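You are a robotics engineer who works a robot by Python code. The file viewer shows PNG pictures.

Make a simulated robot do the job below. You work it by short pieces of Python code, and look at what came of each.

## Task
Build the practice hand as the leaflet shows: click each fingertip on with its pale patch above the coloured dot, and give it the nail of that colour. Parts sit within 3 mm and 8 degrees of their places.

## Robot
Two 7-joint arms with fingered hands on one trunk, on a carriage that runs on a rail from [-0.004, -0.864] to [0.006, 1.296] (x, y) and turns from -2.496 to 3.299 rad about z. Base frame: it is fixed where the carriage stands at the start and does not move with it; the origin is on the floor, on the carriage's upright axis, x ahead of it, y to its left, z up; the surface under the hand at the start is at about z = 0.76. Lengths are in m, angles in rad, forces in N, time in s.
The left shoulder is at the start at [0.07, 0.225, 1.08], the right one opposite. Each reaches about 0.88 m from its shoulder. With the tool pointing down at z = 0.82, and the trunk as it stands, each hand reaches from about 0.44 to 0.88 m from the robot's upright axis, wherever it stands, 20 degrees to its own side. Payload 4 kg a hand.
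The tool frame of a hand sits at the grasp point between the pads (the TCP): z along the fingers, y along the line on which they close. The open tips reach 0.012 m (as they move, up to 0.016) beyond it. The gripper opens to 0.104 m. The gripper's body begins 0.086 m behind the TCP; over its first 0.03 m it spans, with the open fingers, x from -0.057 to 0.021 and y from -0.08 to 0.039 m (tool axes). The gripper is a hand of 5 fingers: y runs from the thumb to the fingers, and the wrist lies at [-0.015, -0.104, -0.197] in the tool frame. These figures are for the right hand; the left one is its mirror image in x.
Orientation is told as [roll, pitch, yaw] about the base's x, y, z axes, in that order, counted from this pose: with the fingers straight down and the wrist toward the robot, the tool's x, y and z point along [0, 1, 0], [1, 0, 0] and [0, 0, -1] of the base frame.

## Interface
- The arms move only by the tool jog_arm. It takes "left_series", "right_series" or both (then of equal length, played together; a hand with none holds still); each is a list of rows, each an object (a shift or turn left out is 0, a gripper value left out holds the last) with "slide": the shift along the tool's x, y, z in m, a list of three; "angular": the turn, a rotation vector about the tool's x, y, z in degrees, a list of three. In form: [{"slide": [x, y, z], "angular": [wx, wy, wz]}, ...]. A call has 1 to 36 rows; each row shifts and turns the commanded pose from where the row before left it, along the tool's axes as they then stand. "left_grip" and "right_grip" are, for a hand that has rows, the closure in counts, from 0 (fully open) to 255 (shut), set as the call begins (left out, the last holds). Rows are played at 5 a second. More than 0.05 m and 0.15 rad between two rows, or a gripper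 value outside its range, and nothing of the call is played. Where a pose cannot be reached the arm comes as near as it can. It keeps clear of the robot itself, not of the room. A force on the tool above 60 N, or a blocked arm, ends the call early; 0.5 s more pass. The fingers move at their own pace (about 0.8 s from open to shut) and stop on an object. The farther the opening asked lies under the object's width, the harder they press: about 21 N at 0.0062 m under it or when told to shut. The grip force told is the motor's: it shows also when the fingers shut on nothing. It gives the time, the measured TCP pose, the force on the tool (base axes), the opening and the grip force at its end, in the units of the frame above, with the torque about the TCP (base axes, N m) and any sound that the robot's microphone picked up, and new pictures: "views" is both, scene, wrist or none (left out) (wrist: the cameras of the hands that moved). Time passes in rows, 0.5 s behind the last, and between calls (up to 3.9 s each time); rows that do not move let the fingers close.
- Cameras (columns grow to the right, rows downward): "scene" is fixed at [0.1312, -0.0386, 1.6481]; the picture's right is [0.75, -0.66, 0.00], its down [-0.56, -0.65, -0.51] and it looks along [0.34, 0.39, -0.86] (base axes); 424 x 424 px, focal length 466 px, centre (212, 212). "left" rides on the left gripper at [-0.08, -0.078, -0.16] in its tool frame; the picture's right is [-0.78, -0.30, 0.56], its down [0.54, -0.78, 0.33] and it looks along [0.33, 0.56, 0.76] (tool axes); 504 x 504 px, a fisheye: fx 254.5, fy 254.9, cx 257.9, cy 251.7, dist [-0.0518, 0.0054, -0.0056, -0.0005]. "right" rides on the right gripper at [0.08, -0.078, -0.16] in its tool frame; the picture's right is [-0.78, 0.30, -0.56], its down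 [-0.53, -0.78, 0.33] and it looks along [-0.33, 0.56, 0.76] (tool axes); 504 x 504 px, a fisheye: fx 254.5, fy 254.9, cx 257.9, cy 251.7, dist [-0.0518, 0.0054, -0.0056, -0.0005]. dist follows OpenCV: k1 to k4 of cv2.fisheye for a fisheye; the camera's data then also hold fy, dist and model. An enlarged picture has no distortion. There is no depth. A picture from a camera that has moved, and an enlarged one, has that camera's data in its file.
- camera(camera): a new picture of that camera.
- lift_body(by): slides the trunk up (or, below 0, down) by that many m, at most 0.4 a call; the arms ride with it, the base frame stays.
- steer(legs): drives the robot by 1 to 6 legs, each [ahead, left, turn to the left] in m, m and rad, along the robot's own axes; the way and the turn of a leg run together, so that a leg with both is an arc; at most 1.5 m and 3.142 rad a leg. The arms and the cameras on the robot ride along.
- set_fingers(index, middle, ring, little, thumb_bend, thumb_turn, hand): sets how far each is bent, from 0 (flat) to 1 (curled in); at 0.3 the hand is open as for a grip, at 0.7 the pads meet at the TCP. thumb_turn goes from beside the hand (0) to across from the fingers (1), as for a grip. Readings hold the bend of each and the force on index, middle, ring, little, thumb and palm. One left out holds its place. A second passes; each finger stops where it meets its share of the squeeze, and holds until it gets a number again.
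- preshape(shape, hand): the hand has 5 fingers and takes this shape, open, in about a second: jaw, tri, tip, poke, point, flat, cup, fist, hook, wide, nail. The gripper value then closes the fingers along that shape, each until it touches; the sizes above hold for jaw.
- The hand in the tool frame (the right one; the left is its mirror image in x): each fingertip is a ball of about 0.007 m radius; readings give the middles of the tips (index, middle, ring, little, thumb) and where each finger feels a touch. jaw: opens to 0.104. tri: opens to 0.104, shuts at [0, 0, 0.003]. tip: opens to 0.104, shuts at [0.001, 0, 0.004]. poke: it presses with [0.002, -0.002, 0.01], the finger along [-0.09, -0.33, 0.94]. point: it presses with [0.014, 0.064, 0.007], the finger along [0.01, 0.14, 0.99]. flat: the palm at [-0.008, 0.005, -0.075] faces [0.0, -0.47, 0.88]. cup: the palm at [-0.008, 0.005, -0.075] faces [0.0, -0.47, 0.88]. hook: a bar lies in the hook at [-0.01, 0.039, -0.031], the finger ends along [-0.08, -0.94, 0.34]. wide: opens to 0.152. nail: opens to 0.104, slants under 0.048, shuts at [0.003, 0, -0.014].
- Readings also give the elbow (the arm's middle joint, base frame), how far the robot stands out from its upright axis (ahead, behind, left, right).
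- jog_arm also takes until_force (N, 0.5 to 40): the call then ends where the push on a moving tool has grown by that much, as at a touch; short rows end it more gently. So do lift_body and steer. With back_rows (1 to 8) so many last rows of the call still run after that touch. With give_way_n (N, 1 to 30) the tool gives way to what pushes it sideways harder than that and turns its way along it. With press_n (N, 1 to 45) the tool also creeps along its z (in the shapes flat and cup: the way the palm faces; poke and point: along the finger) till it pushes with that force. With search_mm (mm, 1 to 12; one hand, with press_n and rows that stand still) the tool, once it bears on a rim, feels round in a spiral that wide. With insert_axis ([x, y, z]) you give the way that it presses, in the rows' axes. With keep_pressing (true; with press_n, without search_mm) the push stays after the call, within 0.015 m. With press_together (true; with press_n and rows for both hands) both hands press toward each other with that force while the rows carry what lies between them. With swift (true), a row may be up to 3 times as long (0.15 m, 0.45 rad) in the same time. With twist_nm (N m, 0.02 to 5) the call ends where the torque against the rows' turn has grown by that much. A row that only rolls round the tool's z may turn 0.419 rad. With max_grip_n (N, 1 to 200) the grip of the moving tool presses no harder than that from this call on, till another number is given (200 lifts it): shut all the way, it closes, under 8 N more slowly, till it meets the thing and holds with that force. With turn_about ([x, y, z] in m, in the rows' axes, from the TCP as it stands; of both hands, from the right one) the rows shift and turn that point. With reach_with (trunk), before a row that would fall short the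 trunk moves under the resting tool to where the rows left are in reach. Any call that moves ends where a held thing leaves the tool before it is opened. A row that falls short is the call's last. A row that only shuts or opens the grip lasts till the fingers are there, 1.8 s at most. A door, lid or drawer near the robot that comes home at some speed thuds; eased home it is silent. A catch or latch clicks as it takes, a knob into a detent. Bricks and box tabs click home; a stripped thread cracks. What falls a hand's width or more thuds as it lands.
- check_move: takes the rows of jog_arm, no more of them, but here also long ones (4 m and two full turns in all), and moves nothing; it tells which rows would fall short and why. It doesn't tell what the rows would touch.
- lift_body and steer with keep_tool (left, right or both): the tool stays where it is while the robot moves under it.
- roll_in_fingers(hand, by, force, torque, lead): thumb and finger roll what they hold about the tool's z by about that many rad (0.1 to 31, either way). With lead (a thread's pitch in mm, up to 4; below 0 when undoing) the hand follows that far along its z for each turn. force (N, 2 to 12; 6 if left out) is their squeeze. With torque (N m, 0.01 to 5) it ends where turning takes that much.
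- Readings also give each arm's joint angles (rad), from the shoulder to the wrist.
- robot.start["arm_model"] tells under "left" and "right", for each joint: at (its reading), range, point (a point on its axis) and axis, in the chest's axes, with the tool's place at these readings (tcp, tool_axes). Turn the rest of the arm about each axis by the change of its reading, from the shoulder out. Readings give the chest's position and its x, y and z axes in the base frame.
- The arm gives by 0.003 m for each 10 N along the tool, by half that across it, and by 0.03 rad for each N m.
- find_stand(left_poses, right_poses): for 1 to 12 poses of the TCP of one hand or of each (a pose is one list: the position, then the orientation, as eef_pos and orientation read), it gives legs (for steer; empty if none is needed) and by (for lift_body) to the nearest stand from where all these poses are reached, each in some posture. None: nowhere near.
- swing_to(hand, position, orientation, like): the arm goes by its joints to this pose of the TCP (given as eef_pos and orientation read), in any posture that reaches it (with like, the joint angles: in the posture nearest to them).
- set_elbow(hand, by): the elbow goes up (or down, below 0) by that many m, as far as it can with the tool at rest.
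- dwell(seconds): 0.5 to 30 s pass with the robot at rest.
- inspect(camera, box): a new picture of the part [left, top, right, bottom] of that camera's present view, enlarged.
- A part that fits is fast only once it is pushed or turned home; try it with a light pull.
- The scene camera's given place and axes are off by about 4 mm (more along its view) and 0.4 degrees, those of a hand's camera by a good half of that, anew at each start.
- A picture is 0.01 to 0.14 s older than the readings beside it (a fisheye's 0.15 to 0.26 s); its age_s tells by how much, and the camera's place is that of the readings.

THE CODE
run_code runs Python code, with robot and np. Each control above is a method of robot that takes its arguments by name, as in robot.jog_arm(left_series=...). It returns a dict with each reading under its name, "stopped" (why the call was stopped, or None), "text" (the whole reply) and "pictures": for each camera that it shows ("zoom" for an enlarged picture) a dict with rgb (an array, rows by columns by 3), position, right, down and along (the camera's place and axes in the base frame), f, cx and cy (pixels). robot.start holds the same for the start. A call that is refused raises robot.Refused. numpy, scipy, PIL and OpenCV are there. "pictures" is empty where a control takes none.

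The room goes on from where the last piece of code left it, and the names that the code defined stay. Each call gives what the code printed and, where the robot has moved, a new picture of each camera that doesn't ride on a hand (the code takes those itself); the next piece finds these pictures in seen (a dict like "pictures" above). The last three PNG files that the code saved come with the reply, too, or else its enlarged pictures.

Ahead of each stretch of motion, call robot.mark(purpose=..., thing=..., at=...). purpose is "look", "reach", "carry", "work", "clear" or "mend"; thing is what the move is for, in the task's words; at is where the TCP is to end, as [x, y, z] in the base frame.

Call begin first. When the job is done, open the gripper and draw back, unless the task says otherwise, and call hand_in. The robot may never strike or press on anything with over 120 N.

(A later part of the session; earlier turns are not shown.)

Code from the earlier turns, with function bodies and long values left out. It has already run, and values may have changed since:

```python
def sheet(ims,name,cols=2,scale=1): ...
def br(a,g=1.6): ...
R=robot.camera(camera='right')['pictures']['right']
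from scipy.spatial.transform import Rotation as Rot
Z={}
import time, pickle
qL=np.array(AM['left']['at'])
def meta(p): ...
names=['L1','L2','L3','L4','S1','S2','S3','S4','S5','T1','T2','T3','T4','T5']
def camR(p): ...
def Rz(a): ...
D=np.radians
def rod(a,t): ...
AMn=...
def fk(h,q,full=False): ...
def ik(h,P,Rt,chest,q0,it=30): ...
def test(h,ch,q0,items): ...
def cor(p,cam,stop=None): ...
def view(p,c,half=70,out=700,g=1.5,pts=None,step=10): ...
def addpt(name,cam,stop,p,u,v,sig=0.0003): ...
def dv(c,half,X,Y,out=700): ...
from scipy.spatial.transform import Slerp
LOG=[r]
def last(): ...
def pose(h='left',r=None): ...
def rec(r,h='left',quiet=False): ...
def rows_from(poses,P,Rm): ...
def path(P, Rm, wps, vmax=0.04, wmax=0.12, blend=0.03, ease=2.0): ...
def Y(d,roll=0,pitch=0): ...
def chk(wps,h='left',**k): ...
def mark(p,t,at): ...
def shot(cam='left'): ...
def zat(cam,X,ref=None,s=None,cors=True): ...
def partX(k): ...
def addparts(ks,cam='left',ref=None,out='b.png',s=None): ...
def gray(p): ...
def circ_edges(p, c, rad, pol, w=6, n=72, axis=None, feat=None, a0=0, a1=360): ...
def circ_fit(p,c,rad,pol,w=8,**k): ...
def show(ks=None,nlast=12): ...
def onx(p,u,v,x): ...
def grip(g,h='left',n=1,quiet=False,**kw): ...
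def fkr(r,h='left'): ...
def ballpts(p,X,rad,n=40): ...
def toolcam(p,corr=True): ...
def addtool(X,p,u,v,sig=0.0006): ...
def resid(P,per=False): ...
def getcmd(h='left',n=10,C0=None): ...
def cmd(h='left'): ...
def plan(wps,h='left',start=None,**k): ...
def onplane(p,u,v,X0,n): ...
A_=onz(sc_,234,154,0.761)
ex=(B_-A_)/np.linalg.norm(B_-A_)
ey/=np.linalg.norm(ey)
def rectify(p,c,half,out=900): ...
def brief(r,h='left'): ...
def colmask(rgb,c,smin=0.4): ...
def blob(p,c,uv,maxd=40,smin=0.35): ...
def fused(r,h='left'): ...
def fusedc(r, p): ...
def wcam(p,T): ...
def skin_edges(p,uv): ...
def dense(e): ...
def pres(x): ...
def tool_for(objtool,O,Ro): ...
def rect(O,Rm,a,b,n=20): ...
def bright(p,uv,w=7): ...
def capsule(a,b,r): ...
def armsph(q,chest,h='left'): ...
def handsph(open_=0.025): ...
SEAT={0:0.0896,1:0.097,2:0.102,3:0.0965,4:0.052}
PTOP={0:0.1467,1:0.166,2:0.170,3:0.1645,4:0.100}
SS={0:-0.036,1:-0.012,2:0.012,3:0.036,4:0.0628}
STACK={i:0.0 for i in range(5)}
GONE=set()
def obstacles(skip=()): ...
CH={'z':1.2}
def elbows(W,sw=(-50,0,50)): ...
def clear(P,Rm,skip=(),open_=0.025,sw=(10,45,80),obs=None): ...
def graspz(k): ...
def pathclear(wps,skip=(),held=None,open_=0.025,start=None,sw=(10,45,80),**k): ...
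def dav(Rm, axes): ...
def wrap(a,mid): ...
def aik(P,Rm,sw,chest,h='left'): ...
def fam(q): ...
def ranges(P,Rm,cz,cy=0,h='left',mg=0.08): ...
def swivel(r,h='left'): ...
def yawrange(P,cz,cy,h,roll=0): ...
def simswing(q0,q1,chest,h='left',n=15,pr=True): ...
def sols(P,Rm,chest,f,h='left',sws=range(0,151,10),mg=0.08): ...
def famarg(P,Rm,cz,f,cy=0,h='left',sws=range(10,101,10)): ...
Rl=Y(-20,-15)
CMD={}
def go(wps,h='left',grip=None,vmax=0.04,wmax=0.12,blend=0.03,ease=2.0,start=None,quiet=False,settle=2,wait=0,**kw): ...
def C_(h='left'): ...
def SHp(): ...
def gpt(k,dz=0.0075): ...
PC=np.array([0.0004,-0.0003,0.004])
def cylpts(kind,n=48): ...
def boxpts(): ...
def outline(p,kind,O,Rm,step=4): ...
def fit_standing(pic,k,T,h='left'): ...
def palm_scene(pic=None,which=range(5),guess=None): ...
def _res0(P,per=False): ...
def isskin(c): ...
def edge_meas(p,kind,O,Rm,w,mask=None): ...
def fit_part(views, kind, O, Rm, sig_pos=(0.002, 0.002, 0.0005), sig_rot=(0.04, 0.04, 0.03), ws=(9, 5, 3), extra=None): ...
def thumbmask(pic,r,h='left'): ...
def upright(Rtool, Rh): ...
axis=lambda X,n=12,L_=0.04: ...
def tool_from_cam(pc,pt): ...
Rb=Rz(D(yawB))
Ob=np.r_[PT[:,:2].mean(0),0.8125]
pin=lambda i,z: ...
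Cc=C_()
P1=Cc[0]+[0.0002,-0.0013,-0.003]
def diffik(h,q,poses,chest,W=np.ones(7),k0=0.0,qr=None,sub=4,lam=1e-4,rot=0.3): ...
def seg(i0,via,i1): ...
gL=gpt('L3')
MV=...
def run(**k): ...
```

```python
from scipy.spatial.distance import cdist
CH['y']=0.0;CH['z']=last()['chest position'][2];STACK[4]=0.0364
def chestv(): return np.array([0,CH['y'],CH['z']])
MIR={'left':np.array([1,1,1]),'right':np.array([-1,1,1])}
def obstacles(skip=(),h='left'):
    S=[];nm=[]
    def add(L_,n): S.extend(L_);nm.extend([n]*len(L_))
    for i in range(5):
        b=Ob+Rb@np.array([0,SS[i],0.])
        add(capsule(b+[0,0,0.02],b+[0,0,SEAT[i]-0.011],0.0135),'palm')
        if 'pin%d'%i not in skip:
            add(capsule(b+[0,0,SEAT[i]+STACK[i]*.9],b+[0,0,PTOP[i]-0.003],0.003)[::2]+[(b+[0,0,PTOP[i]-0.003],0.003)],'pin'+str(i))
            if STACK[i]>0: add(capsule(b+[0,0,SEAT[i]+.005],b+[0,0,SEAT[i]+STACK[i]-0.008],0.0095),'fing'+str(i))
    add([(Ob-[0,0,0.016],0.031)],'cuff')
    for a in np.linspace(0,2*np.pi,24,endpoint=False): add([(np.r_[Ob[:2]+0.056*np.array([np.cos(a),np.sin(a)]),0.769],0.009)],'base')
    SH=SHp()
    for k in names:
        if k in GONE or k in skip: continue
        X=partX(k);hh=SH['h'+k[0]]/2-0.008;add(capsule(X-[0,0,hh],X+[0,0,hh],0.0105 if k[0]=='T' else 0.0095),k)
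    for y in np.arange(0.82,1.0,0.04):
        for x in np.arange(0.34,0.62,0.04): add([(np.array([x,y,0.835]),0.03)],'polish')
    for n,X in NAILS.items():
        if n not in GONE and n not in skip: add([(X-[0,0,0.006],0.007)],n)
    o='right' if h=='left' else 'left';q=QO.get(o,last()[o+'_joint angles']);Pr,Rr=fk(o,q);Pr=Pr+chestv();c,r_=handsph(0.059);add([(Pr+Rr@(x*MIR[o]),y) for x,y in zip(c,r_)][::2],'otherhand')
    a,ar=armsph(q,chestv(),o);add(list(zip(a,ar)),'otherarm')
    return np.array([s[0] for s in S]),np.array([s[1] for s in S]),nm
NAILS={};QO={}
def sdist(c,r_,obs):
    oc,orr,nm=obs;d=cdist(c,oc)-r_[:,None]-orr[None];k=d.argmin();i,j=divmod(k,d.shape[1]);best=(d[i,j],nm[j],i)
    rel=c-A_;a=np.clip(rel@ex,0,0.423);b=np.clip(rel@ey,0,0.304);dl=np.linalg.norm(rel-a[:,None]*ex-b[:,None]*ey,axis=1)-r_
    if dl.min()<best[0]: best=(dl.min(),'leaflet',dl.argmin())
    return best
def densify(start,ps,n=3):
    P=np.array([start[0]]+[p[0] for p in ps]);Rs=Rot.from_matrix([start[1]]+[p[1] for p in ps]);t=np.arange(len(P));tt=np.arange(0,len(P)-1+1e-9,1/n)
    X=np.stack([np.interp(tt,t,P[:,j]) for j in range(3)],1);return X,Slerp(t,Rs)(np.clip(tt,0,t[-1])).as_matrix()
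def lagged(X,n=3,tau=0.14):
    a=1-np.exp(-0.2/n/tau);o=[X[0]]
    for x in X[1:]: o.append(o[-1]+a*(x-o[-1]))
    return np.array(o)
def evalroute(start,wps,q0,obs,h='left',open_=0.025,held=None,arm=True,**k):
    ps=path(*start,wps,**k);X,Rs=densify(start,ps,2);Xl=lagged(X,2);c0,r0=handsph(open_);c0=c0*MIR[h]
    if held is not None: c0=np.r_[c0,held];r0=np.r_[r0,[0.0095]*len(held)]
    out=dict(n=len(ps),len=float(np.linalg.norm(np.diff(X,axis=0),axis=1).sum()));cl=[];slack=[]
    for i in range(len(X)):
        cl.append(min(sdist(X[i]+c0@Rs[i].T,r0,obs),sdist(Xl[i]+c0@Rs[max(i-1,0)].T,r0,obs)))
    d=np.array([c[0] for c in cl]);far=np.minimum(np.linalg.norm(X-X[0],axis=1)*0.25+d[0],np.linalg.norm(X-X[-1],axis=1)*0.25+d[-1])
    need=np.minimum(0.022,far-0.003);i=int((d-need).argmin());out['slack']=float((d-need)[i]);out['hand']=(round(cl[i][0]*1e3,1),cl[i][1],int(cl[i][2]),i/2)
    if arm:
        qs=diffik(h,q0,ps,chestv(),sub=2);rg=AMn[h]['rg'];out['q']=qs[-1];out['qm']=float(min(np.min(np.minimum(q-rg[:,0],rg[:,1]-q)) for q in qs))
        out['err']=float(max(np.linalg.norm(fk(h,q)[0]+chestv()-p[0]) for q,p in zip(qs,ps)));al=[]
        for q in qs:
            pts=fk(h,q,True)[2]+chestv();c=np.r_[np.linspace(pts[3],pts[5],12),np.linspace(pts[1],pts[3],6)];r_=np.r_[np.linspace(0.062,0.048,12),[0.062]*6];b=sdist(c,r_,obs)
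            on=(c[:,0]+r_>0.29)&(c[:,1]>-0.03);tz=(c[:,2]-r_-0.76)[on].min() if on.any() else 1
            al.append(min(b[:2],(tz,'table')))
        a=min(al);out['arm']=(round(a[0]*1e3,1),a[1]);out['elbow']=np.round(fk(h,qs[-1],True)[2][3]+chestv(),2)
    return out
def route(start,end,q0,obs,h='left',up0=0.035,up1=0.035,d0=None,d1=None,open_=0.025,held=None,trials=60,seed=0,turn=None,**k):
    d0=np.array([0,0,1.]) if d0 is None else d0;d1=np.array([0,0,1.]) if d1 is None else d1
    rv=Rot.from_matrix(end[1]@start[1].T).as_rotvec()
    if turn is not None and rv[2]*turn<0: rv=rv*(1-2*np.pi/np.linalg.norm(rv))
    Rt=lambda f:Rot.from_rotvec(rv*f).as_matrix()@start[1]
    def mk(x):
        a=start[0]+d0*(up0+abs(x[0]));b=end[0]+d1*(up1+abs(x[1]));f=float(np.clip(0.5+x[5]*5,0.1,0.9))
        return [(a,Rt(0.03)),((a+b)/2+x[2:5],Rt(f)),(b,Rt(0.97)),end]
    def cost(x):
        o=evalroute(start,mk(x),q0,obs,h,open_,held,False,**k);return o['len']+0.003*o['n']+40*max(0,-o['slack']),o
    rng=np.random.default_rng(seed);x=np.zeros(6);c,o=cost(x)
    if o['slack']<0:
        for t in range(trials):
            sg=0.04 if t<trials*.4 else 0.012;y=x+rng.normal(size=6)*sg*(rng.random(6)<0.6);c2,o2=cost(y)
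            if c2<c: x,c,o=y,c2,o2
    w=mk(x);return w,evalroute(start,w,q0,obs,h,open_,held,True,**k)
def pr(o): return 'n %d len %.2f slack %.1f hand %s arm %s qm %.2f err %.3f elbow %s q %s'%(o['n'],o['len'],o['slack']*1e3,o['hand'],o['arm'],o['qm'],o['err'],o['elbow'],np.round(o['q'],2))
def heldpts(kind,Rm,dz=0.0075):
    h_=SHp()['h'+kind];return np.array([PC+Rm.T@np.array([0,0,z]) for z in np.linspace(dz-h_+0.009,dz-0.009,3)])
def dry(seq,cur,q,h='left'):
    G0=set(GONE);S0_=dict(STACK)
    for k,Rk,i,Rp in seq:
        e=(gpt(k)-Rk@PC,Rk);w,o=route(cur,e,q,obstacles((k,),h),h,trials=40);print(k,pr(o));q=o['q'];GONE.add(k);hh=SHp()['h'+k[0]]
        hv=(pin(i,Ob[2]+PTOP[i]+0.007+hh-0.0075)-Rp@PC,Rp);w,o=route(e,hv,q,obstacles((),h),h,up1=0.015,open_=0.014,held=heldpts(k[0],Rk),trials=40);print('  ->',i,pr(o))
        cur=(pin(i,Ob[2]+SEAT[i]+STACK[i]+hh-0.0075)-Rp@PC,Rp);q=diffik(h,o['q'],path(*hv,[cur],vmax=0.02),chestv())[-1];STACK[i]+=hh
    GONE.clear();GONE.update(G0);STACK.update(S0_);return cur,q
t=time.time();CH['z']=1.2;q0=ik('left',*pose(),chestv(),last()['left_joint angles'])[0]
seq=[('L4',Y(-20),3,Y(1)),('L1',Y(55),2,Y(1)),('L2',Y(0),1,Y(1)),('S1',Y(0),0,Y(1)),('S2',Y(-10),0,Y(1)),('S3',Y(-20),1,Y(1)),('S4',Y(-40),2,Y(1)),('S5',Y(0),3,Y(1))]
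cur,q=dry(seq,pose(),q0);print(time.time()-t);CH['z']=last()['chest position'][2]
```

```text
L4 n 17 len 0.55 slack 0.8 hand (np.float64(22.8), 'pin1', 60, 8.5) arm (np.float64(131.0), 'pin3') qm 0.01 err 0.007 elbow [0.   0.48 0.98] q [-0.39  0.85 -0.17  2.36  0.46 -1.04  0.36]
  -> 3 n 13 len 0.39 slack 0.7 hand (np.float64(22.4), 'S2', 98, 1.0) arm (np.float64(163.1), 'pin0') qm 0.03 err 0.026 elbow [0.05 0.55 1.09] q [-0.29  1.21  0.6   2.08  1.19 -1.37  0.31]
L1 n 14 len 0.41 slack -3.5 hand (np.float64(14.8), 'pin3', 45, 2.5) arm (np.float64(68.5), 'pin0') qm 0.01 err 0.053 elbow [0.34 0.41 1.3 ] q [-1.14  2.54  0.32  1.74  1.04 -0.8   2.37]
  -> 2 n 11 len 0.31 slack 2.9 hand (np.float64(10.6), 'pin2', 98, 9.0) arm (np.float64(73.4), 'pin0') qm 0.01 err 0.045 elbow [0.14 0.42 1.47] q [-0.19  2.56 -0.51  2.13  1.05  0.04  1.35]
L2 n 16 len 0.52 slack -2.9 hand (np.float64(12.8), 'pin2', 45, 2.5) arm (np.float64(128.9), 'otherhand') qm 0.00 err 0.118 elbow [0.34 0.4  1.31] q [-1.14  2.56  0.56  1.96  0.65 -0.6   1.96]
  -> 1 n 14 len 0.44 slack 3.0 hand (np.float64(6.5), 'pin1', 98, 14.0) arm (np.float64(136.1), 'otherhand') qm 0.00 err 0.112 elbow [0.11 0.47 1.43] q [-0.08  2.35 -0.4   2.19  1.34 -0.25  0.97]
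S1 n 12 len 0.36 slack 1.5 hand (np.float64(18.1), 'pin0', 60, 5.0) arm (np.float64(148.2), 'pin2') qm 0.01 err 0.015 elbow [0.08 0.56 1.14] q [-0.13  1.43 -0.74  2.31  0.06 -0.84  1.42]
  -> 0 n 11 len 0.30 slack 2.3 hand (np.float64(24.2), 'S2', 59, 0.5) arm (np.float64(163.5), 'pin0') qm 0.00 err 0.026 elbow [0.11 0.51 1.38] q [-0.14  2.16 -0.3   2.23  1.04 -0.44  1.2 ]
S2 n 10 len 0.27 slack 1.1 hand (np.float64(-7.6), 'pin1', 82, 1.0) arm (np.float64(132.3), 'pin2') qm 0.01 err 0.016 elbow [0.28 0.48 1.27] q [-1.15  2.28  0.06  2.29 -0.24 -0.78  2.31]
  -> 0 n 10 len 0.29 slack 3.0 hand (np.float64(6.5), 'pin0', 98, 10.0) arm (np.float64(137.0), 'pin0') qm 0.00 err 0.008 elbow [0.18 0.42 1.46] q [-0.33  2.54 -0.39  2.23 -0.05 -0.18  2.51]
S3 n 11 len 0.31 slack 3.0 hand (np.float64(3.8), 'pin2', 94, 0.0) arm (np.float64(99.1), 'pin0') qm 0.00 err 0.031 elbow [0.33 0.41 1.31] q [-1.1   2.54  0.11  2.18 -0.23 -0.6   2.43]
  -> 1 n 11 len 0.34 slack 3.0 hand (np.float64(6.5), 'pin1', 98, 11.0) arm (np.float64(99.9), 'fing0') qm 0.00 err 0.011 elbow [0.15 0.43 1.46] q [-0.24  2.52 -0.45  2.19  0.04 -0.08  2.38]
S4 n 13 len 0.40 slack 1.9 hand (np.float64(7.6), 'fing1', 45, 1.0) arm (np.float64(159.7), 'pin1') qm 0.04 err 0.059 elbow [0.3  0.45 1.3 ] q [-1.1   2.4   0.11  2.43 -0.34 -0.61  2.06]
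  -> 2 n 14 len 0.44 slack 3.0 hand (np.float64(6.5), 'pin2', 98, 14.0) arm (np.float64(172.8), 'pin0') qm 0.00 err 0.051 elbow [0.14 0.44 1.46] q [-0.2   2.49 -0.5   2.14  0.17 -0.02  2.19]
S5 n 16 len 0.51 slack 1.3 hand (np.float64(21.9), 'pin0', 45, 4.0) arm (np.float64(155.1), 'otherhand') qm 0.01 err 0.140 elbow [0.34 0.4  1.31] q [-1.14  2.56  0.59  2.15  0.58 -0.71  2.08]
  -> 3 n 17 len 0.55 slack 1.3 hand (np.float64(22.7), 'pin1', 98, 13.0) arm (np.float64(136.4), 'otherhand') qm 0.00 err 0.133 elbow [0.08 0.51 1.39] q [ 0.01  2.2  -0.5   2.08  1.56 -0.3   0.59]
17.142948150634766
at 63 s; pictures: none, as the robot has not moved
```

```python
qR0=np.array(last()['right_joint angles'])
for cy,cz in((0.25,1.14),(0.25,1.2),(0.33,1.2)):
    CH.update(y=cy,z=cz);QO['left']=last()['left_joint angles'];P,Rm=fk('right',qR0);print(CH)
    seq=[('L1',Y(75),3,Y(1)),('L2',Y(0),2,Y(1)),('L4',Y(0),1,Y(1)),('S1',Y(0),0,Y(1)),('S2',Y(-10),3,Y(1)),('S3',Y(-20),2,Y(1)),('S4',Y(0),1,Y(1)),('S5',Y(0),0,Y(1))]
    cur,q=dry(seq,(P+chestv(),Rm),qR0,'right')
CH.update(y=0,z=last()['chest position'][2]);QO.clear()
```

```text
'pin1', 45, 2.5) arm (np.float64(141.5), 'otherarm') qm 0.27 err 0.000 elbow [0.41 0.08 1.13] q [ 1.56 -0.1  -2.13  2.08 -2.36  1.55 -0.76]
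  -> 0 n 10 len 0.28 slack 3.0 hand (np.float64(6.5), 'pin0', 98, 10.0) arm (np.float64(142.2), 'otherarm') qm 0.30 err 0.000 elbow [0.39 0.06 1.24] q [ 1.88 -0.05 -1.69  1.79 -1.93  1.54 -1.29]
S2 n 9 len 0.25 slack 1.8 hand (np.float64(11.8), 'fing0', 60, 3.0) arm (np.float64(130.7), 'pin1') qm 0.33 err 0.000 elbow [0.41 0.03 1.13] q [ 1.56  0.03 -2.11  2.1  -2.33  1.59 -0.71]
  -> 3 n 13 len 0.40 slack 1.6 hand (np.float64(23.6), 'pin1', 60, 7.5) arm (np.float64(132.8), 'otherarm') qm 0.15 err 0.000 elbow [0.38 0.13 1.23] q [ 1.87 -0.25 -1.64  1.53 -1.91  1.57 -1.37]
S3 n 14 len 0.43 slack 0.9 hand (np.float64(22.9), 'pin1', 45, 5.5) arm (np.float64(128.2), 'pin0') qm 0.14 err 0.000 elbow [ 0.41 -0.02  1.12] q [ 1.53  0.19 -2.06  2.03 -2.33  1.59 -0.78]
  -> 2 n 12 len 0.36 slack 0.7 hand (np.float64(20.1), 'pin0', 98, 8.5) arm (np.float64(129.8), 'pin0') qm 0.22 err 0.000 elbow [0.39 0.11 1.24] q [ 1.87 -0.18 -1.62  1.62 -1.92  1.59 -1.36]
S4 n 15 len 0.46 slack 0.6 hand (np.float64(22.6), 'pin0', 60, 5.0) arm (np.float64(172.0), 'pin1') qm 0.02 err 0.014 elbow [ 0.39 -0.09  1.09] q [ 1.47  0.38 -2.26  2.47 -2.73  1.66 -0.83]
  -> 1 n 12 len 0.38 slack 1.4 hand (np.float64(19.0), 'pin0', 61, 9.0) arm (np.float64(172.8), 'otherarm') qm 0.02 err 0.010 elbow [0.4  0.08 1.22] q [ 1.81 -0.11 -1.59  1.7  -1.97  1.64 -1.36]
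S5 n 15 len 0.48 slack 1.9 hand (np.float64(7.6), 'fing1', 45, 1.0) arm (np.float64(142.6), 'T5') qm 0.26 err 0.000 elbow [ 0.29 -0.24  1.12] q [ 1.5   0.93 -2.04  2.07 -2.6   1.01 -1.57]
  -> 0 n 14 len 0.44 slack 3.0 hand (np.float64(6.5), 'pin0', 98, 14.0) arm (np.float64(151.7), 'T5') qm 0.28 err 0.000 elbow [0.4  0.06 1.21] q [ 1.79 -0.04 -1.63  1.79 -1.99  1.62 -1.32]
{'z': 1.2, 'y': 0.25}
L1 n 15 len 0.41 slack 3.0 hand (np.float64(22.4), 'leaflet', 90, 15.0) arm (np.float64(104.9), 'pin0') qm 0.02 err 0.094 elbow [ 0.4  -0.    1.14] q [ 1.41  0.14 -2.    1.31 -1.85  0.43 -2.98]
  -> 3 n 15 len 0.32 slack 0.1 hand (np.float64(15.4), 'pin2', 46, 12.0) arm (np.float64(107.7), 'pin0') qm 0.01 err 0.026 elbow [0.38 0.13 1.29] q [ 1.85 -0.27 -1.75  1.55 -1.92  1.48 -1.29]
L2 n 17 len 0.58 slack 2.5 hand (np.float64(14.7), 'pin3', 45, 2.5) arm (np.float64(148.1), 'pin2') qm 0.10 err 0.000 elbow [ 0.36 -0.15  1.18] q [ 1.54  0.57 -2.19  1.68 -2.51  0.84 -1.45]
  -> 2 n 14 len 0.46 slack 1.7 hand (np.float64(15.2), 'pin1', 98, 11.5) arm (np.float64(172.1), 'otherarm') qm 0.20 err 0.000 elbow [0.39 0.11 1.3 ] q [ 1.88 -0.2  -1.75  1.63 -1.91  1.48 -1.28]
L4 n 13 len 0.42 slack -2.7 hand (np.float64(14.4), 'pin2', 45, 2.5) arm (np.float64(153.5), 'pin2') qm 0.17 err 0.000 elbow [0.41 0.01 1.17] q [ 1.52  0.09 -2.3   2.18 -2.58  1.48 -0.72]
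  -> 1 n 12 len 0.35 slack 1.5 hand (np.float64(23.5), 'S2', 98, 1.5) arm (np.float64(167.5), 'otherarm') qm 0.16 err 0.000 elbow [0.39 0.09 1.3 ] q [ 1.87 -0.14 -1.77  1.72 -1.93  1.47 -1.25]
S1 n 13 len 0.39 slack -2.3 hand (np.float64(13.9), 'pin1', 45, 2.5) arm (np.float64(151.7), 'pin2') qm 0.23 err 0.000 elbow [0.4  0.1  1.16] q [ 1.48 -0.16 -2.27  1.97 -2.45  1.47 -0.69]
  -> 0 n 10 len 0.28 slack 3.0 hand (np.float64(6.5), 'pin0', 98, 10.0) arm (np.float64(161.4), 'otherarm') qm 0.24 err 0.000 elbow [0.4  0.07 1.28] q [ 1.84 -0.09 -1.84  1.8  -2.    1.44 -1.19]
S2 n 9 len 0.25 slack 1.8 hand (np.float64(11.8), 'fing0', 60, 3.0) arm (np.float64(130.7), 'pin1') qm 0.28 err 0.000 elbow [0.41 0.05 1.16] q [ 1.49 -0.04 -2.25  1.99 -2.42  1.5  -0.64]
  -> 3 n 13 len 0.40 slack 1.6 hand (np.float64(23.6), 'pin1', 60, 7.5) arm (np.float64(137.8), 'otherarm') qm 0.13 err 0.000 elbow [0.38 0.14 1.27] q [ 1.81 -0.27 -1.76  1.55 -1.96  1.48 -1.28]
S3 n 14 len 0.43 slack 0.9 hand (np.float64(22.9), 'pin1', 45, 5.5) arm (np.float64(128.2), 'pin0') qm 0.11 err 0.000 elbow [ 0.41 -0.    1.15] q [ 1.47  0.12 -2.2   1.92 -2.41  1.49 -0.71]
  -> 2 n 12 len 0.36 slack 0.7 hand (np.float64(20.1), 'pin0', 98, 8.5) arm (np.float64(129.8), 'pin0') qm 0.20 err 0.000 elbow [0.39 0.11 1.28] q [ 1.81 -0.2  -1.74  1.64 -1.97  1.5  -1.27]
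S4 n 15 len 0.46 slack 0.6 hand (np.float64(22.6), 'pin0', 60, 5.0) arm (np.float64(171.3), 'otherarm') qm 0.03 err 0.000 elbow [ 0.39 -0.06  1.13] q [ 1.41  0.3  -2.42  2.33 -2.84  1.57 -0.72]
  -> 1 n 12 len 0.38 slack 1.4 hand (np.float64(19.0), 'pin0', 61, 9.0) arm (np.float64(172.2), 'otherarm') qm 0.05 err 0.000 elbow [0.4  0.09 1.26] q [ 1.77 -0.13 -1.73  1.72 -2.03  1.54 -1.27]
S5 n 15 len 0.48 slack 1.9 hand (np.float64(7.6), 'fing1', 45, 1.0) arm (np.float64(142.7), 'T5') qm 0.11 err 0.000 elbow [ 0.31 -0.21  1.17] q [ 1.5   0.81 -2.24  1.95 -2.75  0.91 -1.35]
  -> 0 n 14 len 0.44 slack 3.0 hand (np.float64(6.5), 'pin0', 98, 14.0) arm (np.float64(151.7), 'T5') qm 0.13 err 0.000 elbow [0.4  0.07 1.26] q [ 1.76 -0.07 -1.77  1.8  -2.06  1.51 -1.23]
{'z': 1.2, 'y': 0.33}
L1 n 15 len 0.41 slack 3.0 hand (np.float64(22.4), 'leaflet', 90, 15.0) arm (np.float64(104.9), 'pin0') qm 0.02 err 0.204 elbow [0.4  0.03 1.19] q [ 1.57  0.26 -2.26  1.46 -1.75  0.21 -2.98]
  -> 3 n 15 len 0.32 slack 0.1 hand (np.float64(15.4), 'pin2', 46, 12.0) arm (np.float64(104.9), 'pin0') qm 0.02 err 0.025 elbow [0.37 0.16 1.36] q [ 2.09 -0.11 -1.94  1.83 -1.8   1.25 -1.16]
L2 n 17 len 0.58 slack 2.5 hand (np.float64(14.7), 'pin3', 45, 2.5) arm (np.float64(148.1), 'pin2') qm 0.07 err 0.000 elbow [ 0.35 -0.09  1.22] q [ 1.71  0.64 -2.46  1.69 -2.57  0.63 -1.34]
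  -> 2 n 14 len 0.46 slack 1.7 hand (np.float64(15.2), 'pin1', 98, 11.5) arm (np.float64(173.3), 'S5') qm 0.08 err 0.000 elbow [0.36 0.14 1.37] q [ 2.13 -0.05 -1.96  1.9  -1.79  1.23 -1.16]
L4 n 13 len 0.42 slack -2.7 hand (np.float64(14.4), 'pin2', 45, 2.5) arm (np.float64(153.5), 'pin2') qm 0.03 err 0.000 elbow [0.41 0.05 1.21] q [ 1.66  0.2  -2.54  2.32 -2.73  1.37 -0.58]
  -> 1 n 12 len 0.35 slack 1.5 hand (np.float64(23.5), 'S2', 98, 1.5) arm (np.float64(188.4), 'S4') qm 0.01 err 0.006 elbow [0.36 0.12 1.38] q [ 2.14  0.01 -1.99  1.96 -1.82  1.21 -1.14]
S1 n 13 len 0.39 slack -2.3 hand (np.float64(13.9), 'pin1', 45, 2.5) arm (np.float64(151.7), 'pin2') qm 0.09 err 0.000 elbow [0.41 0.15 1.2 ] q [ 1.63 -0.11 -2.47  2.16 -2.53  1.36 -0.48]
  -> 0 n 10 len 0.28 slack 3.0 hand (np.float64(6.5), 'pin0', 98, 10.0) arm (np.float64(165.8), 'pin0') qm 0.11 err 0.000 elbow [0.37 0.11 1.36] q [ 2.1   0.04 -2.07  2.03 -1.93  1.17 -1.06]
S2 n 9 len 0.25 slack 1.8 hand (np.float64(11.8), 'fing0', 60, 3.0) arm (np.float64(130.7), 'pin1') qm 0.08 err 0.000 elbow [0.41 0.11 1.21] q [ 1.65  0.02 -2.48  2.16 -2.5   1.36 -0.45]
  -> 3 n 13 len 0.40 slack 1.6 hand (np.float64(23.6), 'pin1', 60, 7.5) arm (np.float64(159.4), 'pin0') qm 0.09 err 0.000 elbow [0.37 0.16 1.35] q [ 2.06 -0.12 -1.96  1.83 -1.83  1.25 -1.14]
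S3 n 14 len 0.43 slack 0.9 hand (np.float64(22.9), 'pin1', 45, 5.5) arm (np.float64(128.2), 'pin0') qm 0.12 err 0.000 elbow [0.41 0.05 1.21] q [ 1.64  0.21 -2.44  2.07 -2.46  1.32 -0.56]
  -> 2 n 12 len 0.36 slack 0.7 hand (np.float64(20.1), 'pin0', 98, 8.5) arm (np.float64(129.8), 'pin0') qm 0.13 err 0.000 elbow [0.37 0.14 1.35] q [ 2.06 -0.04 -1.95  1.9  -1.86  1.27 -1.15]
S4 n 15 len 0.46 slack 0.6 hand (np.float64(22.6), 'pin0', 60, 5.0) arm (np.float64(172.0), 'pin1') qm 0.03 err 0.018 elbow [ 0.38 -0.03  1.18] q [ 1.54  0.45 -2.53  2.4  -2.82  1.46 -0.76]
  -> 1 n 12 len 0.38 slack 1.4 hand (np.float64(19.0), 'pin0', 61, 9.0) arm (np.float64(194.6), 'pin1') qm 0.00 err 0.016 elbow [0.39 0.1  1.32] q [ 1.97  0.06 -1.9   1.97 -1.94  1.36 -1.17]
S5 n 15 len 0.48 slack 1.9 hand (np.float64(7.6), 'fing1', 45, 1.0) arm (np.float64(142.7), 'T5') qm 0.04 err 0.000 elbow [ 0.28 -0.16  1.2 ] q [ 1.67  0.94 -2.47  1.92 -2.82  0.7  -1.33]
  -> 0 n 14 len 0.44 slack 3.0 hand (np.float64(6.5), 'pin0', 98, 14.0) arm (np.float64(151.7), 'T5') qm 0.06 err 0.000 elbow [0.39 0.09 1.32] q [ 1.95  0.11 -1.95  2.03 -2.    1.33 -1.13]
at 63 s; pictures: none, as the robot has not moved
```

```python
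CH.update(y=0,z=last()['chest position'][2]);Cc=C_();q=np.array(last()['left_joint angles'])
ret=(Cc[0]+[0.012,0.04,0.075],Y(-15,-15));w1=[(Cc[0]+[0,0.006,0.04],Cc[1]),ret]
o=evalroute(Cc,w1,q,obstacles(('pin4',)),open_=0.024);print(pr(o));q1=o['q']
rg=AMn['left']['rg']
for cy in(0.26,):
    ps=path(*ret,[(ret[0]-[0,cy,0],ret[1])],vmax=0.02);qs=diffik('left',q1,ps,chestv());print([np.round(x,2).tolist() for x in qs[::4]],qs[-1])
    CH['y']=cy
    for nm_,st,qq in(('keep',ret,qs[-1]),('ride',(ret[0]+[0,cy,0],ret[1]),q1)):
        for park in((np.array([0.585,0.545,0.90]),Y(-125)),(np.array([0.44,0.62,0.89]),Y(-72))):
            w,o=route(st,park,qq,obstacles(),up0=0.0,up1=0.01,open_=0.024);print(nm_,pr(o));q2=o['q']
            e=(gpt('T2')-Y(-126)@PC,Y(-126));w,o=route(park,e,q2,obstacles(('T2',)),up0=0.0);print('   T2',pr(o))
            hv=(pin(3,1.01),Y(1));w,o=route(e,hv,o['q'],obstacles(('T2',)),up1=0.015,open_=0.014,held=heldpts('T',e[1]));print('   pin',pr(o))
CH['y']=0
```

```text
n 6 len 0.09 slack 0.0 hand (np.float64(15.4), 'palm', 61, 1.5) arm (np.float64(130.0), 'pin3') qm 0.38 err 0.000 elbow [0.06 0.56 1.11] q [-0.68  1.44  0.84  1.55  1.92 -1.21 -0.34]
[[-0.68, 1.44, 0.85, 1.57, 1.92, -1.2, -0.32], [-0.7, 1.43, 0.85, 1.82, 1.81, -1.12, -0.08], [-0.72, 1.49, 0.82, 2.02, 1.71, -1.0, 0.19], [-0.76, 1.66, 0.78, 2.18, 1.57, -0.87, 0.52]] [-0.7731  1.7116  0.7789  2.2089  1.5303 -0.8306  0.6112]
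keep n 19 len 0.15 slack 33.9 hand (np.float64(55.9), 'pin3', 61, 1.0) arm (np.float64(197.7), 'leaflet') qm 0.01 err 0.030 elbow [0.33 0.69 1.24] q [-1.14  2.47  0.64  1.22  2.77 -1.34 -2.13]
   T2 n 7 len 0.17 slack 3.0 hand (np.float64(17.0), 'base', 60, 7.0) arm (np.float64(91.5), 'pin3') qm 0.01 err 0.082 elbow [0.32 0.69 1.24] q [-1.14  2.47  0.57  1.63  2.75 -0.86 -2.07]
   pin n 23 len 0.32 slack 1.2 hand (np.float64(16.2), 'pin3', 46, 17.5) arm (np.float64(95.0), 'pin3') qm 0.00 err 0.077 elbow [0.14 0.67 1.41] q [-0.19  2.56 -0.16  2.38  2.86  0.12 -0.23]
keep n 11 len 0.12 slack 34.5 hand (np.float64(56.5), 'pin3', 61, 0.0) arm (np.float64(191.9), 'polish') qm 0.19 err 0.000 elbow [0.13 0.82 1.16] q [-0.96  1.7   0.74  1.85  2.17 -0.97 -1.13]
   T2 n 11 len 0.26 slack 0.0 hand (np.float64(22.0), 'fing4', 52, 4.0) arm (np.float64(92.0), 'pin3') qm 0.02 err 0.086 elbow [0.32 0.69 1.24] q [-1.13  2.45  0.56  1.65  2.75 -0.86 -2.07]
   pin n 23 len 0.32 slack 1.2 hand (np.float64(16.2), 'pin3', 46, 17.5) arm (np.float64(95.0), 'pin3') qm 0.00 err 0.081 elbow [0.14 0.67 1.41] q [-0.19  2.56 -0.16  2.38  2.86  0.12 -0.23]
ride n 19 len 0.29 slack 74.4 hand (np.float64(96.4), 'polish', 46, 3.5) arm (np.float64(191.6), 'leaflet') qm 0.00 err 0.025 elbow [0.33 0.67 1.25] q [-1.14  2.53  0.56  1.18  2.86 -1.36 -2.18]
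   T2 n 7 len 0.17 slack 3.0 hand (np.float64(17.0), 'base', 60, 7.0) arm (np.float64(93.2), 'pin3') qm 0.00 err 0.076 elbow [0.33 0.67 1.24] q [-1.14  2.53  0.51  1.6   2.86 -0.86 -2.14]
   pin n 23 len 0.32 slack 1.2 hand (np.float64(16.2), 'pin3', 46, 17.5) arm (np.float64(97.0), 'pin3') qm 0.00 err 0.070 elbow [0.14 0.67 1.41] q [-0.19  2.56 -0.16  2.38  2.86  0.12 -0.23]
ride n 11 len 0.19 slack 56.8 hand (np.float64(78.8), 'fing4', 53, 11.0) arm (np.float64(191.9), 'polish') qm 0.30 err 0.000 elbow [0.13 0.82 1.17] q [-0.86  1.72  0.62  1.85  2.2  -0.96 -1.14]
   T2 n 11 len 0.26 slack 0.0 hand (np.float64(22.0), 'fing4', 52, 4.0) arm (np.float64(90.2), 'pin3') qm 0.02 err 0.077 elbow [0.34 0.67 1.25] q [-1.12  2.54  0.51  1.61  2.84 -0.85 -2.11]
   pin n 23 len 0.32 slack 1.2 hand (np.float64(16.2), 'pin3', 46, 17.5) arm (np.float64(94.1), 'pin3') qm 0.00 err 0.071 elbow [0.14 0.67 1.41] q [-0.19  2.56 -0.16  2.38  2.86  0.12 -0.23]
at 63 s; pictures: scene
```

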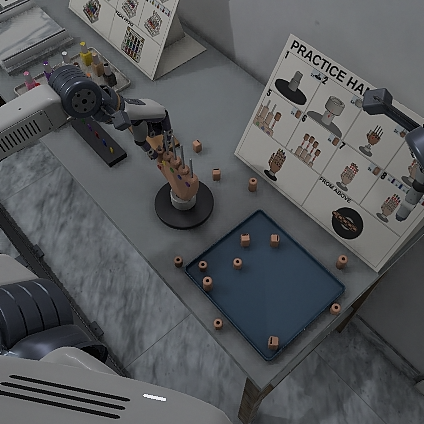

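```python
def simswing(q0,q1,h='left',n=15,obs=None,open_=0.025):
    obs=obs or obstacles(h=h);best=(1,'');Ps=[];c0,r0=handsph(open_);c0=c0*MIR[h]
    for t in np.linspace(0,1,n):
        q=np.array(q0)*(1-t)+np.array(q1)*t;P,Rm=fk(h,q);P=P+chestv();a,ar=armsph(q,chestv(),h);Ps.append(P)
        best=min(best,sdist(np.r_[P+c0@Rm.T,a],np.r_[r0,ar+.005],obs)[:2])
    Ps=np.array(Ps);u=(Ps[-1]-Ps[0]);u/=np.linalg.norm(u)+1e-9
    return 'clear %.0f %s dev %.3f zmin %.3f len %.2f'%(best[0]*1e3,best[1],np.linalg.norm(np.cross(Ps-Ps[0],u),axis=1).max(),Ps[:,2].min(),np.linalg.norm(np.diff(Ps,axis=0),axis=1).sum())
CH['y']=0.26;park=(np.array([0.585,0.545,0.90]),Y(-125))
NAILS.update(nG=np.array([.405,.762,.80]),nY=np.array([.405,.638,.80]))
for f in('B-','B+'):
  for sw,qp,m in sols(*park,chestv(),f,sws=(60,80,100,120)):
    print(f,sw,np.round(qp,2),round(m,2),simswing(q1,qp))
    if sw in(80,100):
        e=(gpt('T2')-Y(-126)@PC,Y(-126));w,o=route(park,e,qp,obstacles(('T2',)),up0=0.0,trials=20);print('   T2',pr(o))
        hv=(pin(3,1.01),Y(1));w,o=route(e,hv,o['q'],obstacles(('T2',)),up1=0.015,open_=0.014,held=heldpts('T',e[1]),trials=20);print('   pin',pr(o));q3=o['q']
        for yw,y2,tn in((174.5,1,1),(-185.5,1,-1)):
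            e=(gpt('T1')-Y(yw)@PC,Y(yw));w,o=route(hv,e,q3,obstacles(('T1','T2')),trials=20,turn=tn);print('   T1',yw,pr(o))
        e=(np.array([.405,.70,.80]),Y(0));w,o=route(hv,e,q3,obstacles(),trials=20);print('   nail',pr(o))
        w,o=route(e,hv,o['q'],obstacles(),trials=20);print('   back',pr(o))
CH['y']=0
```

```text
B- 60 [ 1.77  0.62 -2.19  0.96  2.6  -1.55 -2.06] 0.26 clear 14 polish dev 0.142 zmin 0.797 len 0.53
B- 80 [ 1.59  0.68 -1.77  0.96  2.29 -1.66 -1.94] 0.35 clear 17 polish dev 0.132 zmin 0.807 len 0.47
   T2 n 7 len 0.17 slack 3.0 hand (np.float64(17.0), 'base', 60, 7.0) arm (np.float64(71.0), 'leaflet') qm 0.37 err 0.000 elbow [0.36 0.66 1.09] q [ 1.41  0.59 -1.8   1.15  2.25 -1.33 -1.83]
   pin n 23 len 0.34 slack 1.6 hand (np.float64(22.5), 'pin3', 42, 18.0) arm (np.float64(76.0), 'leaflet') qm 0.12 err 0.000 elbow [0.22 0.77 1.25] q [ 2.26  1.04 -2.07  2.39  1.23 -1.25  1.42]
   T1 174.5 n 29 len 0.37 slack 0.1 hand (np.float64(22.1), 'pin3', 45, 9.5) arm (np.float64(6.4), 'leaflet') qm 0.00 err 0.032 elbow [0.4  0.5  1.06] q [ 1.37  0.07 -2.57  0.12  2.5  -1.99  3.  ]
   T1 -185.5 n 30 len 0.33 slack 3.0 hand (np.float64(22.8), 'leaflet', 0, 30.0) arm (np.float64(28.6), 'leaflet') qm 0.13 err 0.000 elbow [0.39 0.59 1.1 ] q [ 1.46  0.38 -1.99  0.79  2.01 -1.8  -2.87]
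   nail n 12 len 0.37 slack 7.1 hand (np.float64(29.1), 'pin3', 45, 0.0) arm (np.float64(119.2), 'polish') qm 0.09 err 0.000 elbow [0.01 0.82 1.09] q [ 2.07  1.83 -2.47  2.13  0.87 -0.72  0.6 ]
   back n 12 len 0.37 slack 7.1 hand (np.float64(29.1), 'pin3', 45, 12.0) arm (np.float64(127.3), 'polish') qm 0.09 err 0.000 elbow [0.22 0.77 1.26] q [ 2.27  1.04 -2.09  2.39  1.23 -1.25  1.42]
B- 100 [ 1.39  0.68 -1.33  0.96  2.   -1.8  -1.85] 0.21 clear 5 polish dev 0.131 zmin 0.812 len 0.45
   T2 n 7 len 0.17 slack 3.0 hand (np.float64(17.0), 'base', 60, 7.0) arm (np.float64(71.0), 'leaflet') qm 0.23 err 0.000 elbow [0.34 0.66 1.04] q [ 1.19  0.59 -1.38  1.15  1.94 -1.5  -1.73]
   pin n 23 len 0.34 slack 1.6 hand (np.float64(22.5), 'pin3', 42, 18.0) arm (np.float64(74.7), 'pin3') qm 0.12 err 0.000 elbow [0.25 0.78 1.15] q [ 1.58  1.08 -1.31  2.39  1.14 -1.58  1.29]
   T1 174.5 n 29 len 0.37 slack 0.1 hand (np.float64(22.1), 'pin3', 45, 9.5) arm (np.float64(2.3), 'leaflet') qm 0.00 err 0.040 elbow [0.4  0.49 1.05] q [ 1.35  0.06 -2.52  0.09  2.45 -2.01  2.99]
   T1 -185.5 n 30 len 0.33 slack 3.0 hand (np.float64(22.8), 'leaflet', 0, 30.0) arm (np.float64(28.6), 'leaflet') qm 0.01 err 0.000 elbow [0.38 0.6  1.06] q [ 1.31  0.41 -1.56  0.79  1.65 -1.95 -2.83]
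   nail n 12 len 0.37 slack 7.1 hand (np.float64(29.1), 'pin3', 45, 0.0) arm (np.float64(119.2), 'polish') qm 0.09 err 0.000 elbow [0.04 0.82 1.15] q [ 1.17  1.72 -1.72  2.13  0.78 -0.56  0.85]
   back n 12 len 0.37 slack 7.1 hand (np.float64(29.1), 'pin3', 45, 12.0) arm (np.float64(127.3), 'polish') qm 0.09 err 0.000 elbow [0.25 0.78 1.15] q [ 1.56  1.08 -1.3   2.39  1.14 -1.59  1.28]
B+ 60 [ 1.77  0.62 -2.19  0.96 -0.54  1.55  1.08] 0.37 clear -18 polish dev 0.217 zmin 0.853 len 0.90
B+ 80 [ 1.59  0.68 -1.77  0.96 -0.85  1.66  1.2 ] 0.35 clear 18 polish dev 0.220 zmin 0.893 len 0.88
   T2 n 7 len 0.17 slack 3.0 hand (np.float64(17.0), 'base', 60, 7.0) arm (np.float64(71.0), 'leaflet') qm 0.37 err 0.000 elbow [0.36 0.66 1.09] q [ 1.41  0.59 -1.8   1.15 -0.89  1.33  1.32]
   pin n 23 len 0.34 slack 1.6 hand (np.float64(22.5), 'pin3', 42, 18.0) arm (np.float64(76.0), 'leaflet') qm 0.01 err 0.116 elbow [0.2  0.78 1.25] q [ 2.38  1.1  -2.49  1.78 -0.86  0.72  2.99]
   T1 174.5 n 29 len 0.37 slack 0.1 hand (np.float64(22.1), 'pin3', 45, 9.5) arm (np.float64(105.8), 'polish') qm 0.01 err 0.203 elbow [0.19 0.8  1.16] q [ 1.84  1.24 -2.47  1.79 -0.84 -0.12  2.99]
   T1 -185.5 n 30 len 0.33 slack 3.0 hand (np.float64(22.8), 'leaflet', 0, 30.0) arm (np.float64(28.6), 'leaflet') qm 0.01 err 0.111 elbow [0.39 0.59 1.11] q [ 1.52  0.35 -2.15  0.79 -1.    1.75  0.24]
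   nail n 12 len 0.37 slack 7.1 hand (np.float64(29.1), 'pin3', 45, 0.0) arm (np.float64(138.8), 'polish') qm 0.01 err 0.115 elbow [-0.02  0.79  1.03] q [ 2.35  2.04 -2.35  1.95 -1.72  0.93  2.99]
   back n 12 len 0.37 slack 7.1 hand (np.float64(29.1), 'pin3', 45, 12.0) arm (np.float64(140.0), 'polish') qm 0.01 err 0.261 elbow [-0.02  0.79  1.03] q [ 2.35  2.04 -2.35  2.16 -1.72  0.97  2.99]
B+ 100 [ 1.39  0.68 -1.33  0.96 -1.14  1.8   1.29] 0.21 clear 50 polish dev 0.223 zmin 0.898 len 0.87
   T2 n 7 len 0.17 slack 3.0 hand (np.float64(17.0), 'base', 60, 7.0) arm (np.float64(71.0), 'leaflet') qm 0.23 err 0.000 elbow [0.34 0.66 1.04] q [ 1.19  0.59 -1.38  1.15 -1.2   1.5   1.41]
   pin n 23 len 0.34 slack 1.6 hand (np.float64(22.5), 'pin3', 42, 18.0) arm (np.float64(74.7), 'pin3') qm 0.09 err 0.125 elbow [0.18 0.8  1.22] q [ 2.3   1.19 -2.41  1.79 -0.87  0.71  2.92]
   T1 174.5 n 29 len 0.37 slack 0.1 hand (np.float64(22.1), 'pin3', 45, 9.5) arm (np.float64(-5.1), 'leaflet') qm 0.00 err 0.202 elbow [0.4  0.49 1.05] q [ 1.35  0.06 -2.54  0.09  2.47 -2.01  2.99]
   T1 -185.5 n 30 len 0.33 slack 3.0 hand (np.float64(22.8), 'leaflet', 0, 30.0) arm (np.float64(28.6), 'leaflet') qm 0.03 err 0.118 elbow [0.39 0.59 1.11] q [ 1.51  0.36 -2.13  0.79 -1.02  1.75  0.24]
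   nail n 12 len 0.37 slack 7.1 hand (np.float64(29.1), 'pin3', 45, 0.0) arm (np.float64(87.9), 'polish') qm 0.09 err 0.123 elbow [0.05 0.82 1.2 ] q [ 0.49  1.82 -1.21  1.96 -1.23  0.13  2.92]
   back n 12 len 0.37 slack 7.1 hand (np.float64(29.1), 'pin3', 45, 12.0) arm (np.float64(128.3), 'polish') qm 0.00 err 0.002 elbow [0.18 0.66 1.41] q [-0.32  2.56  0.36  2.39  1.3  -0.66  1.65]
at 63 s; pictures: none, as the robot has not moved
```

```python
q=np.array(last()['left_joint angles'])
for rt in([0.012,0.035,0.10],[0.04,0.03,0.13],[0.06,0.03,0.16]):
    CH['y']=0;ret=(Cc[0]+rt,Y(-25,-10));w1=[(Cc[0]+[0,0.008,0.05],Cc[1]),ret];o=evalroute(Cc,w1,q,obstacles(('pin4',)),open_=0.024);print(pr(o));q1=o['q'];CH['y']=0.26
    for pz in(0.90,0.92):
        park=(np.array([0.59,0.555,pz]),Y(-125))
        for sw,qp,m in sols(*park,chestv(),'B-',sws=(75,90)): print('  ',pz,sw,np.round(qp,2),round(m,2),simswing(q1,qp))
CH['y']=0
```

```text
n 8 len 0.11 slack 0.0 hand (np.float64(15.6), 'palm', 61, 1.5) arm (np.float64(130.1), 'pin3') qm 0.38 err 0.000 elbow [0.07 0.57 1.12] q [-0.67  1.49  0.88  1.54  1.96 -1.28 -0.49]
   0.9 75 [ 1.63  0.66 -1.87  0.9   2.36 -1.66 -2.  ] 0.35 clear 18 polish dev 0.141 zmin 0.808 len 0.49
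   0.9 90 [ 1.49  0.68 -1.55  0.9   2.14 -1.75 -1.92] 0.26 clear 10 polish dev 0.139 zmin 0.814 len 0.47
   0.92 75 [ 1.67  0.67 -1.88  0.91  2.38 -1.68 -1.98] 0.33 clear 22 polish dev 0.142 zmin 0.819 len 0.49
   0.92 90 [ 1.52  0.68 -1.56  0.91  2.16 -1.77 -1.9 ] 0.24 clear 15 polish dev 0.139 zmin 0.825 len 0.47
n 8 len 0.14 slack 0.0 hand (np.float64(15.6), 'palm', 61, 1.5) arm (np.float64(130.1), 'pin3') qm 0.38 err 0.000 elbow [0.1  0.56 1.16] q [-0.68  1.62  0.87  1.46  2.04 -1.27 -0.48]
   0.9 75 [ 1.63  0.66 -1.87  0.9   2.36 -1.66 -2.  ] 0.35 clear 8 polish dev 0.160 zmin 0.810 len 0.53
   0.9 90 [ 1.49  0.68 -1.55  0.9   2.14 -1.75 -1.92] 0.26 clear 0 polish dev 0.160 zmin 0.817 len 0.51
   0.92 75 [ 1.67  0.67 -1.88  0.91  2.38 -1.68 -1.98] 0.33 clear 13 polish dev 0.159 zmin 0.823 len 0.52
   0.92 90 [ 1.52  0.68 -1.56  0.91  2.16 -1.77 -1.9 ] 0.24 clear 6 polish dev 0.159 zmin 0.830 len 0.51
n 8 len 0.18 slack 0.0 hand (np.float64(15.6), 'palm', 61, 1.5) arm (np.float64(130.1), 'pin3') qm 0.38 err 0.000 elbow [0.12 0.56 1.18] q [-0.7   1.72  0.89  1.36  2.1  -1.28 -0.49]
   0.9 75 [ 1.63  0.66 -1.87  0.9   2.36 -1.66 -2.  ] 0.35 clear 3 polish dev 0.182 zmin 0.814 len 0.58
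   0.9 90 [ 1.49  0.68 -1.55  0.9   2.14 -1.75 -1.92] 0.26 clear -10 polish dev 0.185 zmin 0.821 len 0.57
   0.92 75 [ 1.67  0.67 -1.88  0.91  2.38 -1.68 -1.98] 0.33 clear 9 polish dev 0.181 zmin 0.826 len 0.57
   0.92 90 [ 1.52  0.68 -1.56  0.91  2.16 -1.77 -1.9 ] 0.24 clear -2 polish dev 0.181 zmin 0.833 len 0.56
at 63 s; pictures: none, as the robot has not moved
```

```python
CH['y']=0;ret=(Cc[0]+[0.012,0.035,0.10],Y(-25,-10));w1=[(Cc[0]+[0,0.008,0.05],Cc[1]),ret];q1=evalroute(Cc,w1,q,obstacles(('pin4',)),open_=0.024)['q'];CH['y']=0.26
park=(np.array([0.59,0.555,0.905]),Y(-125))
for mid in((np.array([0.50,0.73,1.0]),Y(-50,-5)),(np.array([0.53,0.69,1.0]),Y(-65,-5))):
    for sw,qp,m in sols(*mid,chestv(),'B-',sws=(70,80,90,100)):
        print(sw,np.round(qp,2),round(m,2),simswing(q1,qp));o=evalroute(mid,[park],qp,obstacles(),open_=0.024);print('     ',pr(o))
CH['y']=0
```

```text
90 [ 2.08  1.41 -2.    1.44  2.19 -1.28 -0.88] 0.56 clear 108 polish dev 0.031 zmin 0.971 len 0.12
      n 13 len 0.22 slack 83.0 hand (np.float64(105.0), 'T1', 61, 13.0) arm (np.float64(167.6), 'leaflet') qm 0.36 err 0.000 elbow [0.35 0.68 1.16] q [ 1.66  0.66 -1.94  0.9   2.41 -1.65 -2.01]
100 [ 1.37  1.41 -1.17  1.44  2.04 -1.39 -0.82] 0.62 clear 111 polish dev 0.020 zmin 0.979 len 0.09
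      n 13 len 0.22 slack 83.0 hand (np.float64(105.0), 'T1', 61, 13.0) arm (np.float64(167.7), 'leaflet') qm 0.17 err 0.000 elbow [0.35 0.68 1.09] q [ 1.38  0.67 -1.28  0.9   1.96 -1.84 -1.87]
70 [ 2.3   1.13 -2.47  1.32  2.55 -1.25 -1.23] 0.09 clear 88 polish dev 0.088 zmin 0.925 len 0.30
      n 11 len 0.18 slack 83.0 hand (np.float64(105.0), 'T1', 61, 11.0) arm (np.float64(167.6), 'leaflet') qm 0.10 err 0.000 elbow [0.36 0.66 1.19] q [ 1.78  0.6  -2.25  0.9   2.65 -1.58 -2.11]
80 [ 2.1   1.2  -2.15  1.32  2.39 -1.32 -1.14] 0.41 clear 89 polish dev 0.068 zmin 0.937 len 0.24
      n 11 len 0.18 slack 83.0 hand (np.float64(105.0), 'T1', 61, 11.0) arm (np.float64(167.6), 'leaflet') qm 0.35 err 0.000 elbow [0.35 0.67 1.17] q [ 1.7   0.64 -2.04  0.9   2.49 -1.62 -2.04]
90 [ 1.82  1.24 -1.75  1.32  2.24 -1.4  -1.06] 0.61 clear 90 polish dev 0.053 zmin 0.948 len 0.19
      n 11 len 0.18 slack 83.0 hand (np.float64(105.0), 'T1', 61, 11.0) arm (np.float64(167.7), 'leaflet') qm 0.31 err 0.000 elbow [0.35 0.68 1.14] q [ 1.58  0.68 -1.74  0.9   2.27 -1.7  -1.96]
100 [ 1.5   1.24 -1.3   1.32  2.09 -1.49 -1.  ] 0.52 clear 90 polish dev 0.044 zmin 0.955 len 0.17
      n 11 len 0.18 slack 83.0 hand (np.float64(105.0), 'T1', 61, 11.0) arm (np.float64(167.7), 'leaflet') qm 0.20 err 0.000 elbow [0.35 0.68 1.1 ] q [ 1.42  0.67 -1.38  0.9   2.03 -1.81 -1.89]
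at 63 s; pictures: none, as the robot has not moved
```

```python
mark('clear','long finger segment',ret[0])
r=go(w1,grip=165,wait=2,settle=0,vmax=0.03,quiet=True);print(r['left_eef_pos'],r['left_joint angles'],r['stopped'])
mark('reach','long finger segment',gpt('L1'))
r=rec(robot.steer(legs=[[0.0011,0.26,0.0]]));CMD.clear()
print(r['robot x, y, heading'],r['chest position'],r['chest axes'],r['right_eef_pos'],r['right_orientation']);print(meta(r['pictures']['scene']))
```

```text
[0.4574, 0.5237, 0.9978] [-0.628, 1.489, 0.846, 1.546, 1.951, -1.292, -0.482] None
t 68.3 stop None pos [0.4589, 0.7791, 0.9995] ori [-0.172, -0.001, -0.436] F [0.7, 0.0, -0.2] T [0.05, -0.02, 0.0] w 0.0367 0.1
  ff [0.0, 0.0, 0.1, 0.1, 0.1, 0.0] bend [0.55, 0.93, 0.95, 0.96, 0.56, 1.0] q [-0.628, 1.489, 0.846, 1.545, 1.951, -1.292, -0.482] elbow [0.0729, 0.821, 1.1245] chest 1.1415
  tips [[0.0004, 0.0262, 0.0043], [0.0092, -0.0039, -0.047], [0.0247, -0.0069, -0.0562], [0.0358, -0.009, -0.0625], [0.0005, -0.026, 0.0028]]
[0.0025, 0.2571, -0.001] [0.0011, 0.2541, 1.1415] [[1.0, -0.0016, 0.0], [0.0016, 1.0, 0.0005], [0.0, -0.0005, 1.0]] [0.6093, 0.2958, 1.0857] [-0.001, -0.001, -0.002]
{'position': array([ 0.1312, -0.0386,  1.6481]), 'right': array([ 0.7525, -0.6586,  0.    ]), 'down': array([-0.5648, -0.6453, -0.5144]), 'along': array([ 0.3388,  0.387 , -0.8576]), 'f': 465.9, 'cx': 212.0, 'cy': 212.0, 'age_s': 0.078}
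at 68 s; pictures: scene
```

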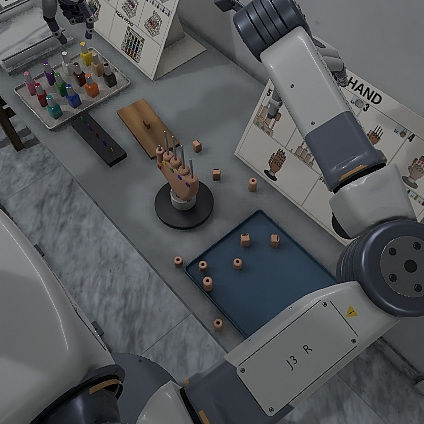

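```python
CH.update(y=0.2545,z=1.141)
def chestv(): return np.array([0.001,CH['y'],CH['z']])
def fkr(r,h='left'):
    P,Rm=fk(h,r[h+'_joint angles']);c=np.array(r['chest position'],float)
    if c[1]>0.1: c[:2]=[0.001,CH['y']];Rq=Rz(CH.get('yaw',0.001));return Rq@P+c,Rq@Rm
    return P+np.array([0,0,c[2]]),Rm
Lp=shot('left');Rp_=shot('right');sheet([br(Lp['rgb'],1.6),br(Rp_['rgb'],1.6)],'a.png',2,1.8)
for h in('left','right'): print(h,pose(h)[0]-fkr(last(),h)[0])
P,Rm=pose('right');print(Rm.T@(Rp_['position']-P),Rm.T@camR(Rp_));P,Rm=pose('right',LOG[0]);print(Rm.T@(R['position']-P),Rm.T@camR(R))
```

```text
left [ 0.001  -0.0003  0.0012]
right [ 0.     -0.0001  0.0001]
[ 0.0793 -0.0773 -0.1592] [[-0.7765 -0.5348 -0.3331]
 [ 0.2976 -0.7774  0.5542]
 [-0.5553  0.3312  0.7628]]
[ 0.0799 -0.078  -0.1587] [[-0.7772 -0.5346 -0.3318]
 [ 0.2963 -0.7762  0.5566]
 [-0.5551  0.3343  0.7617]]
at 68 s; pictures: a.png
```

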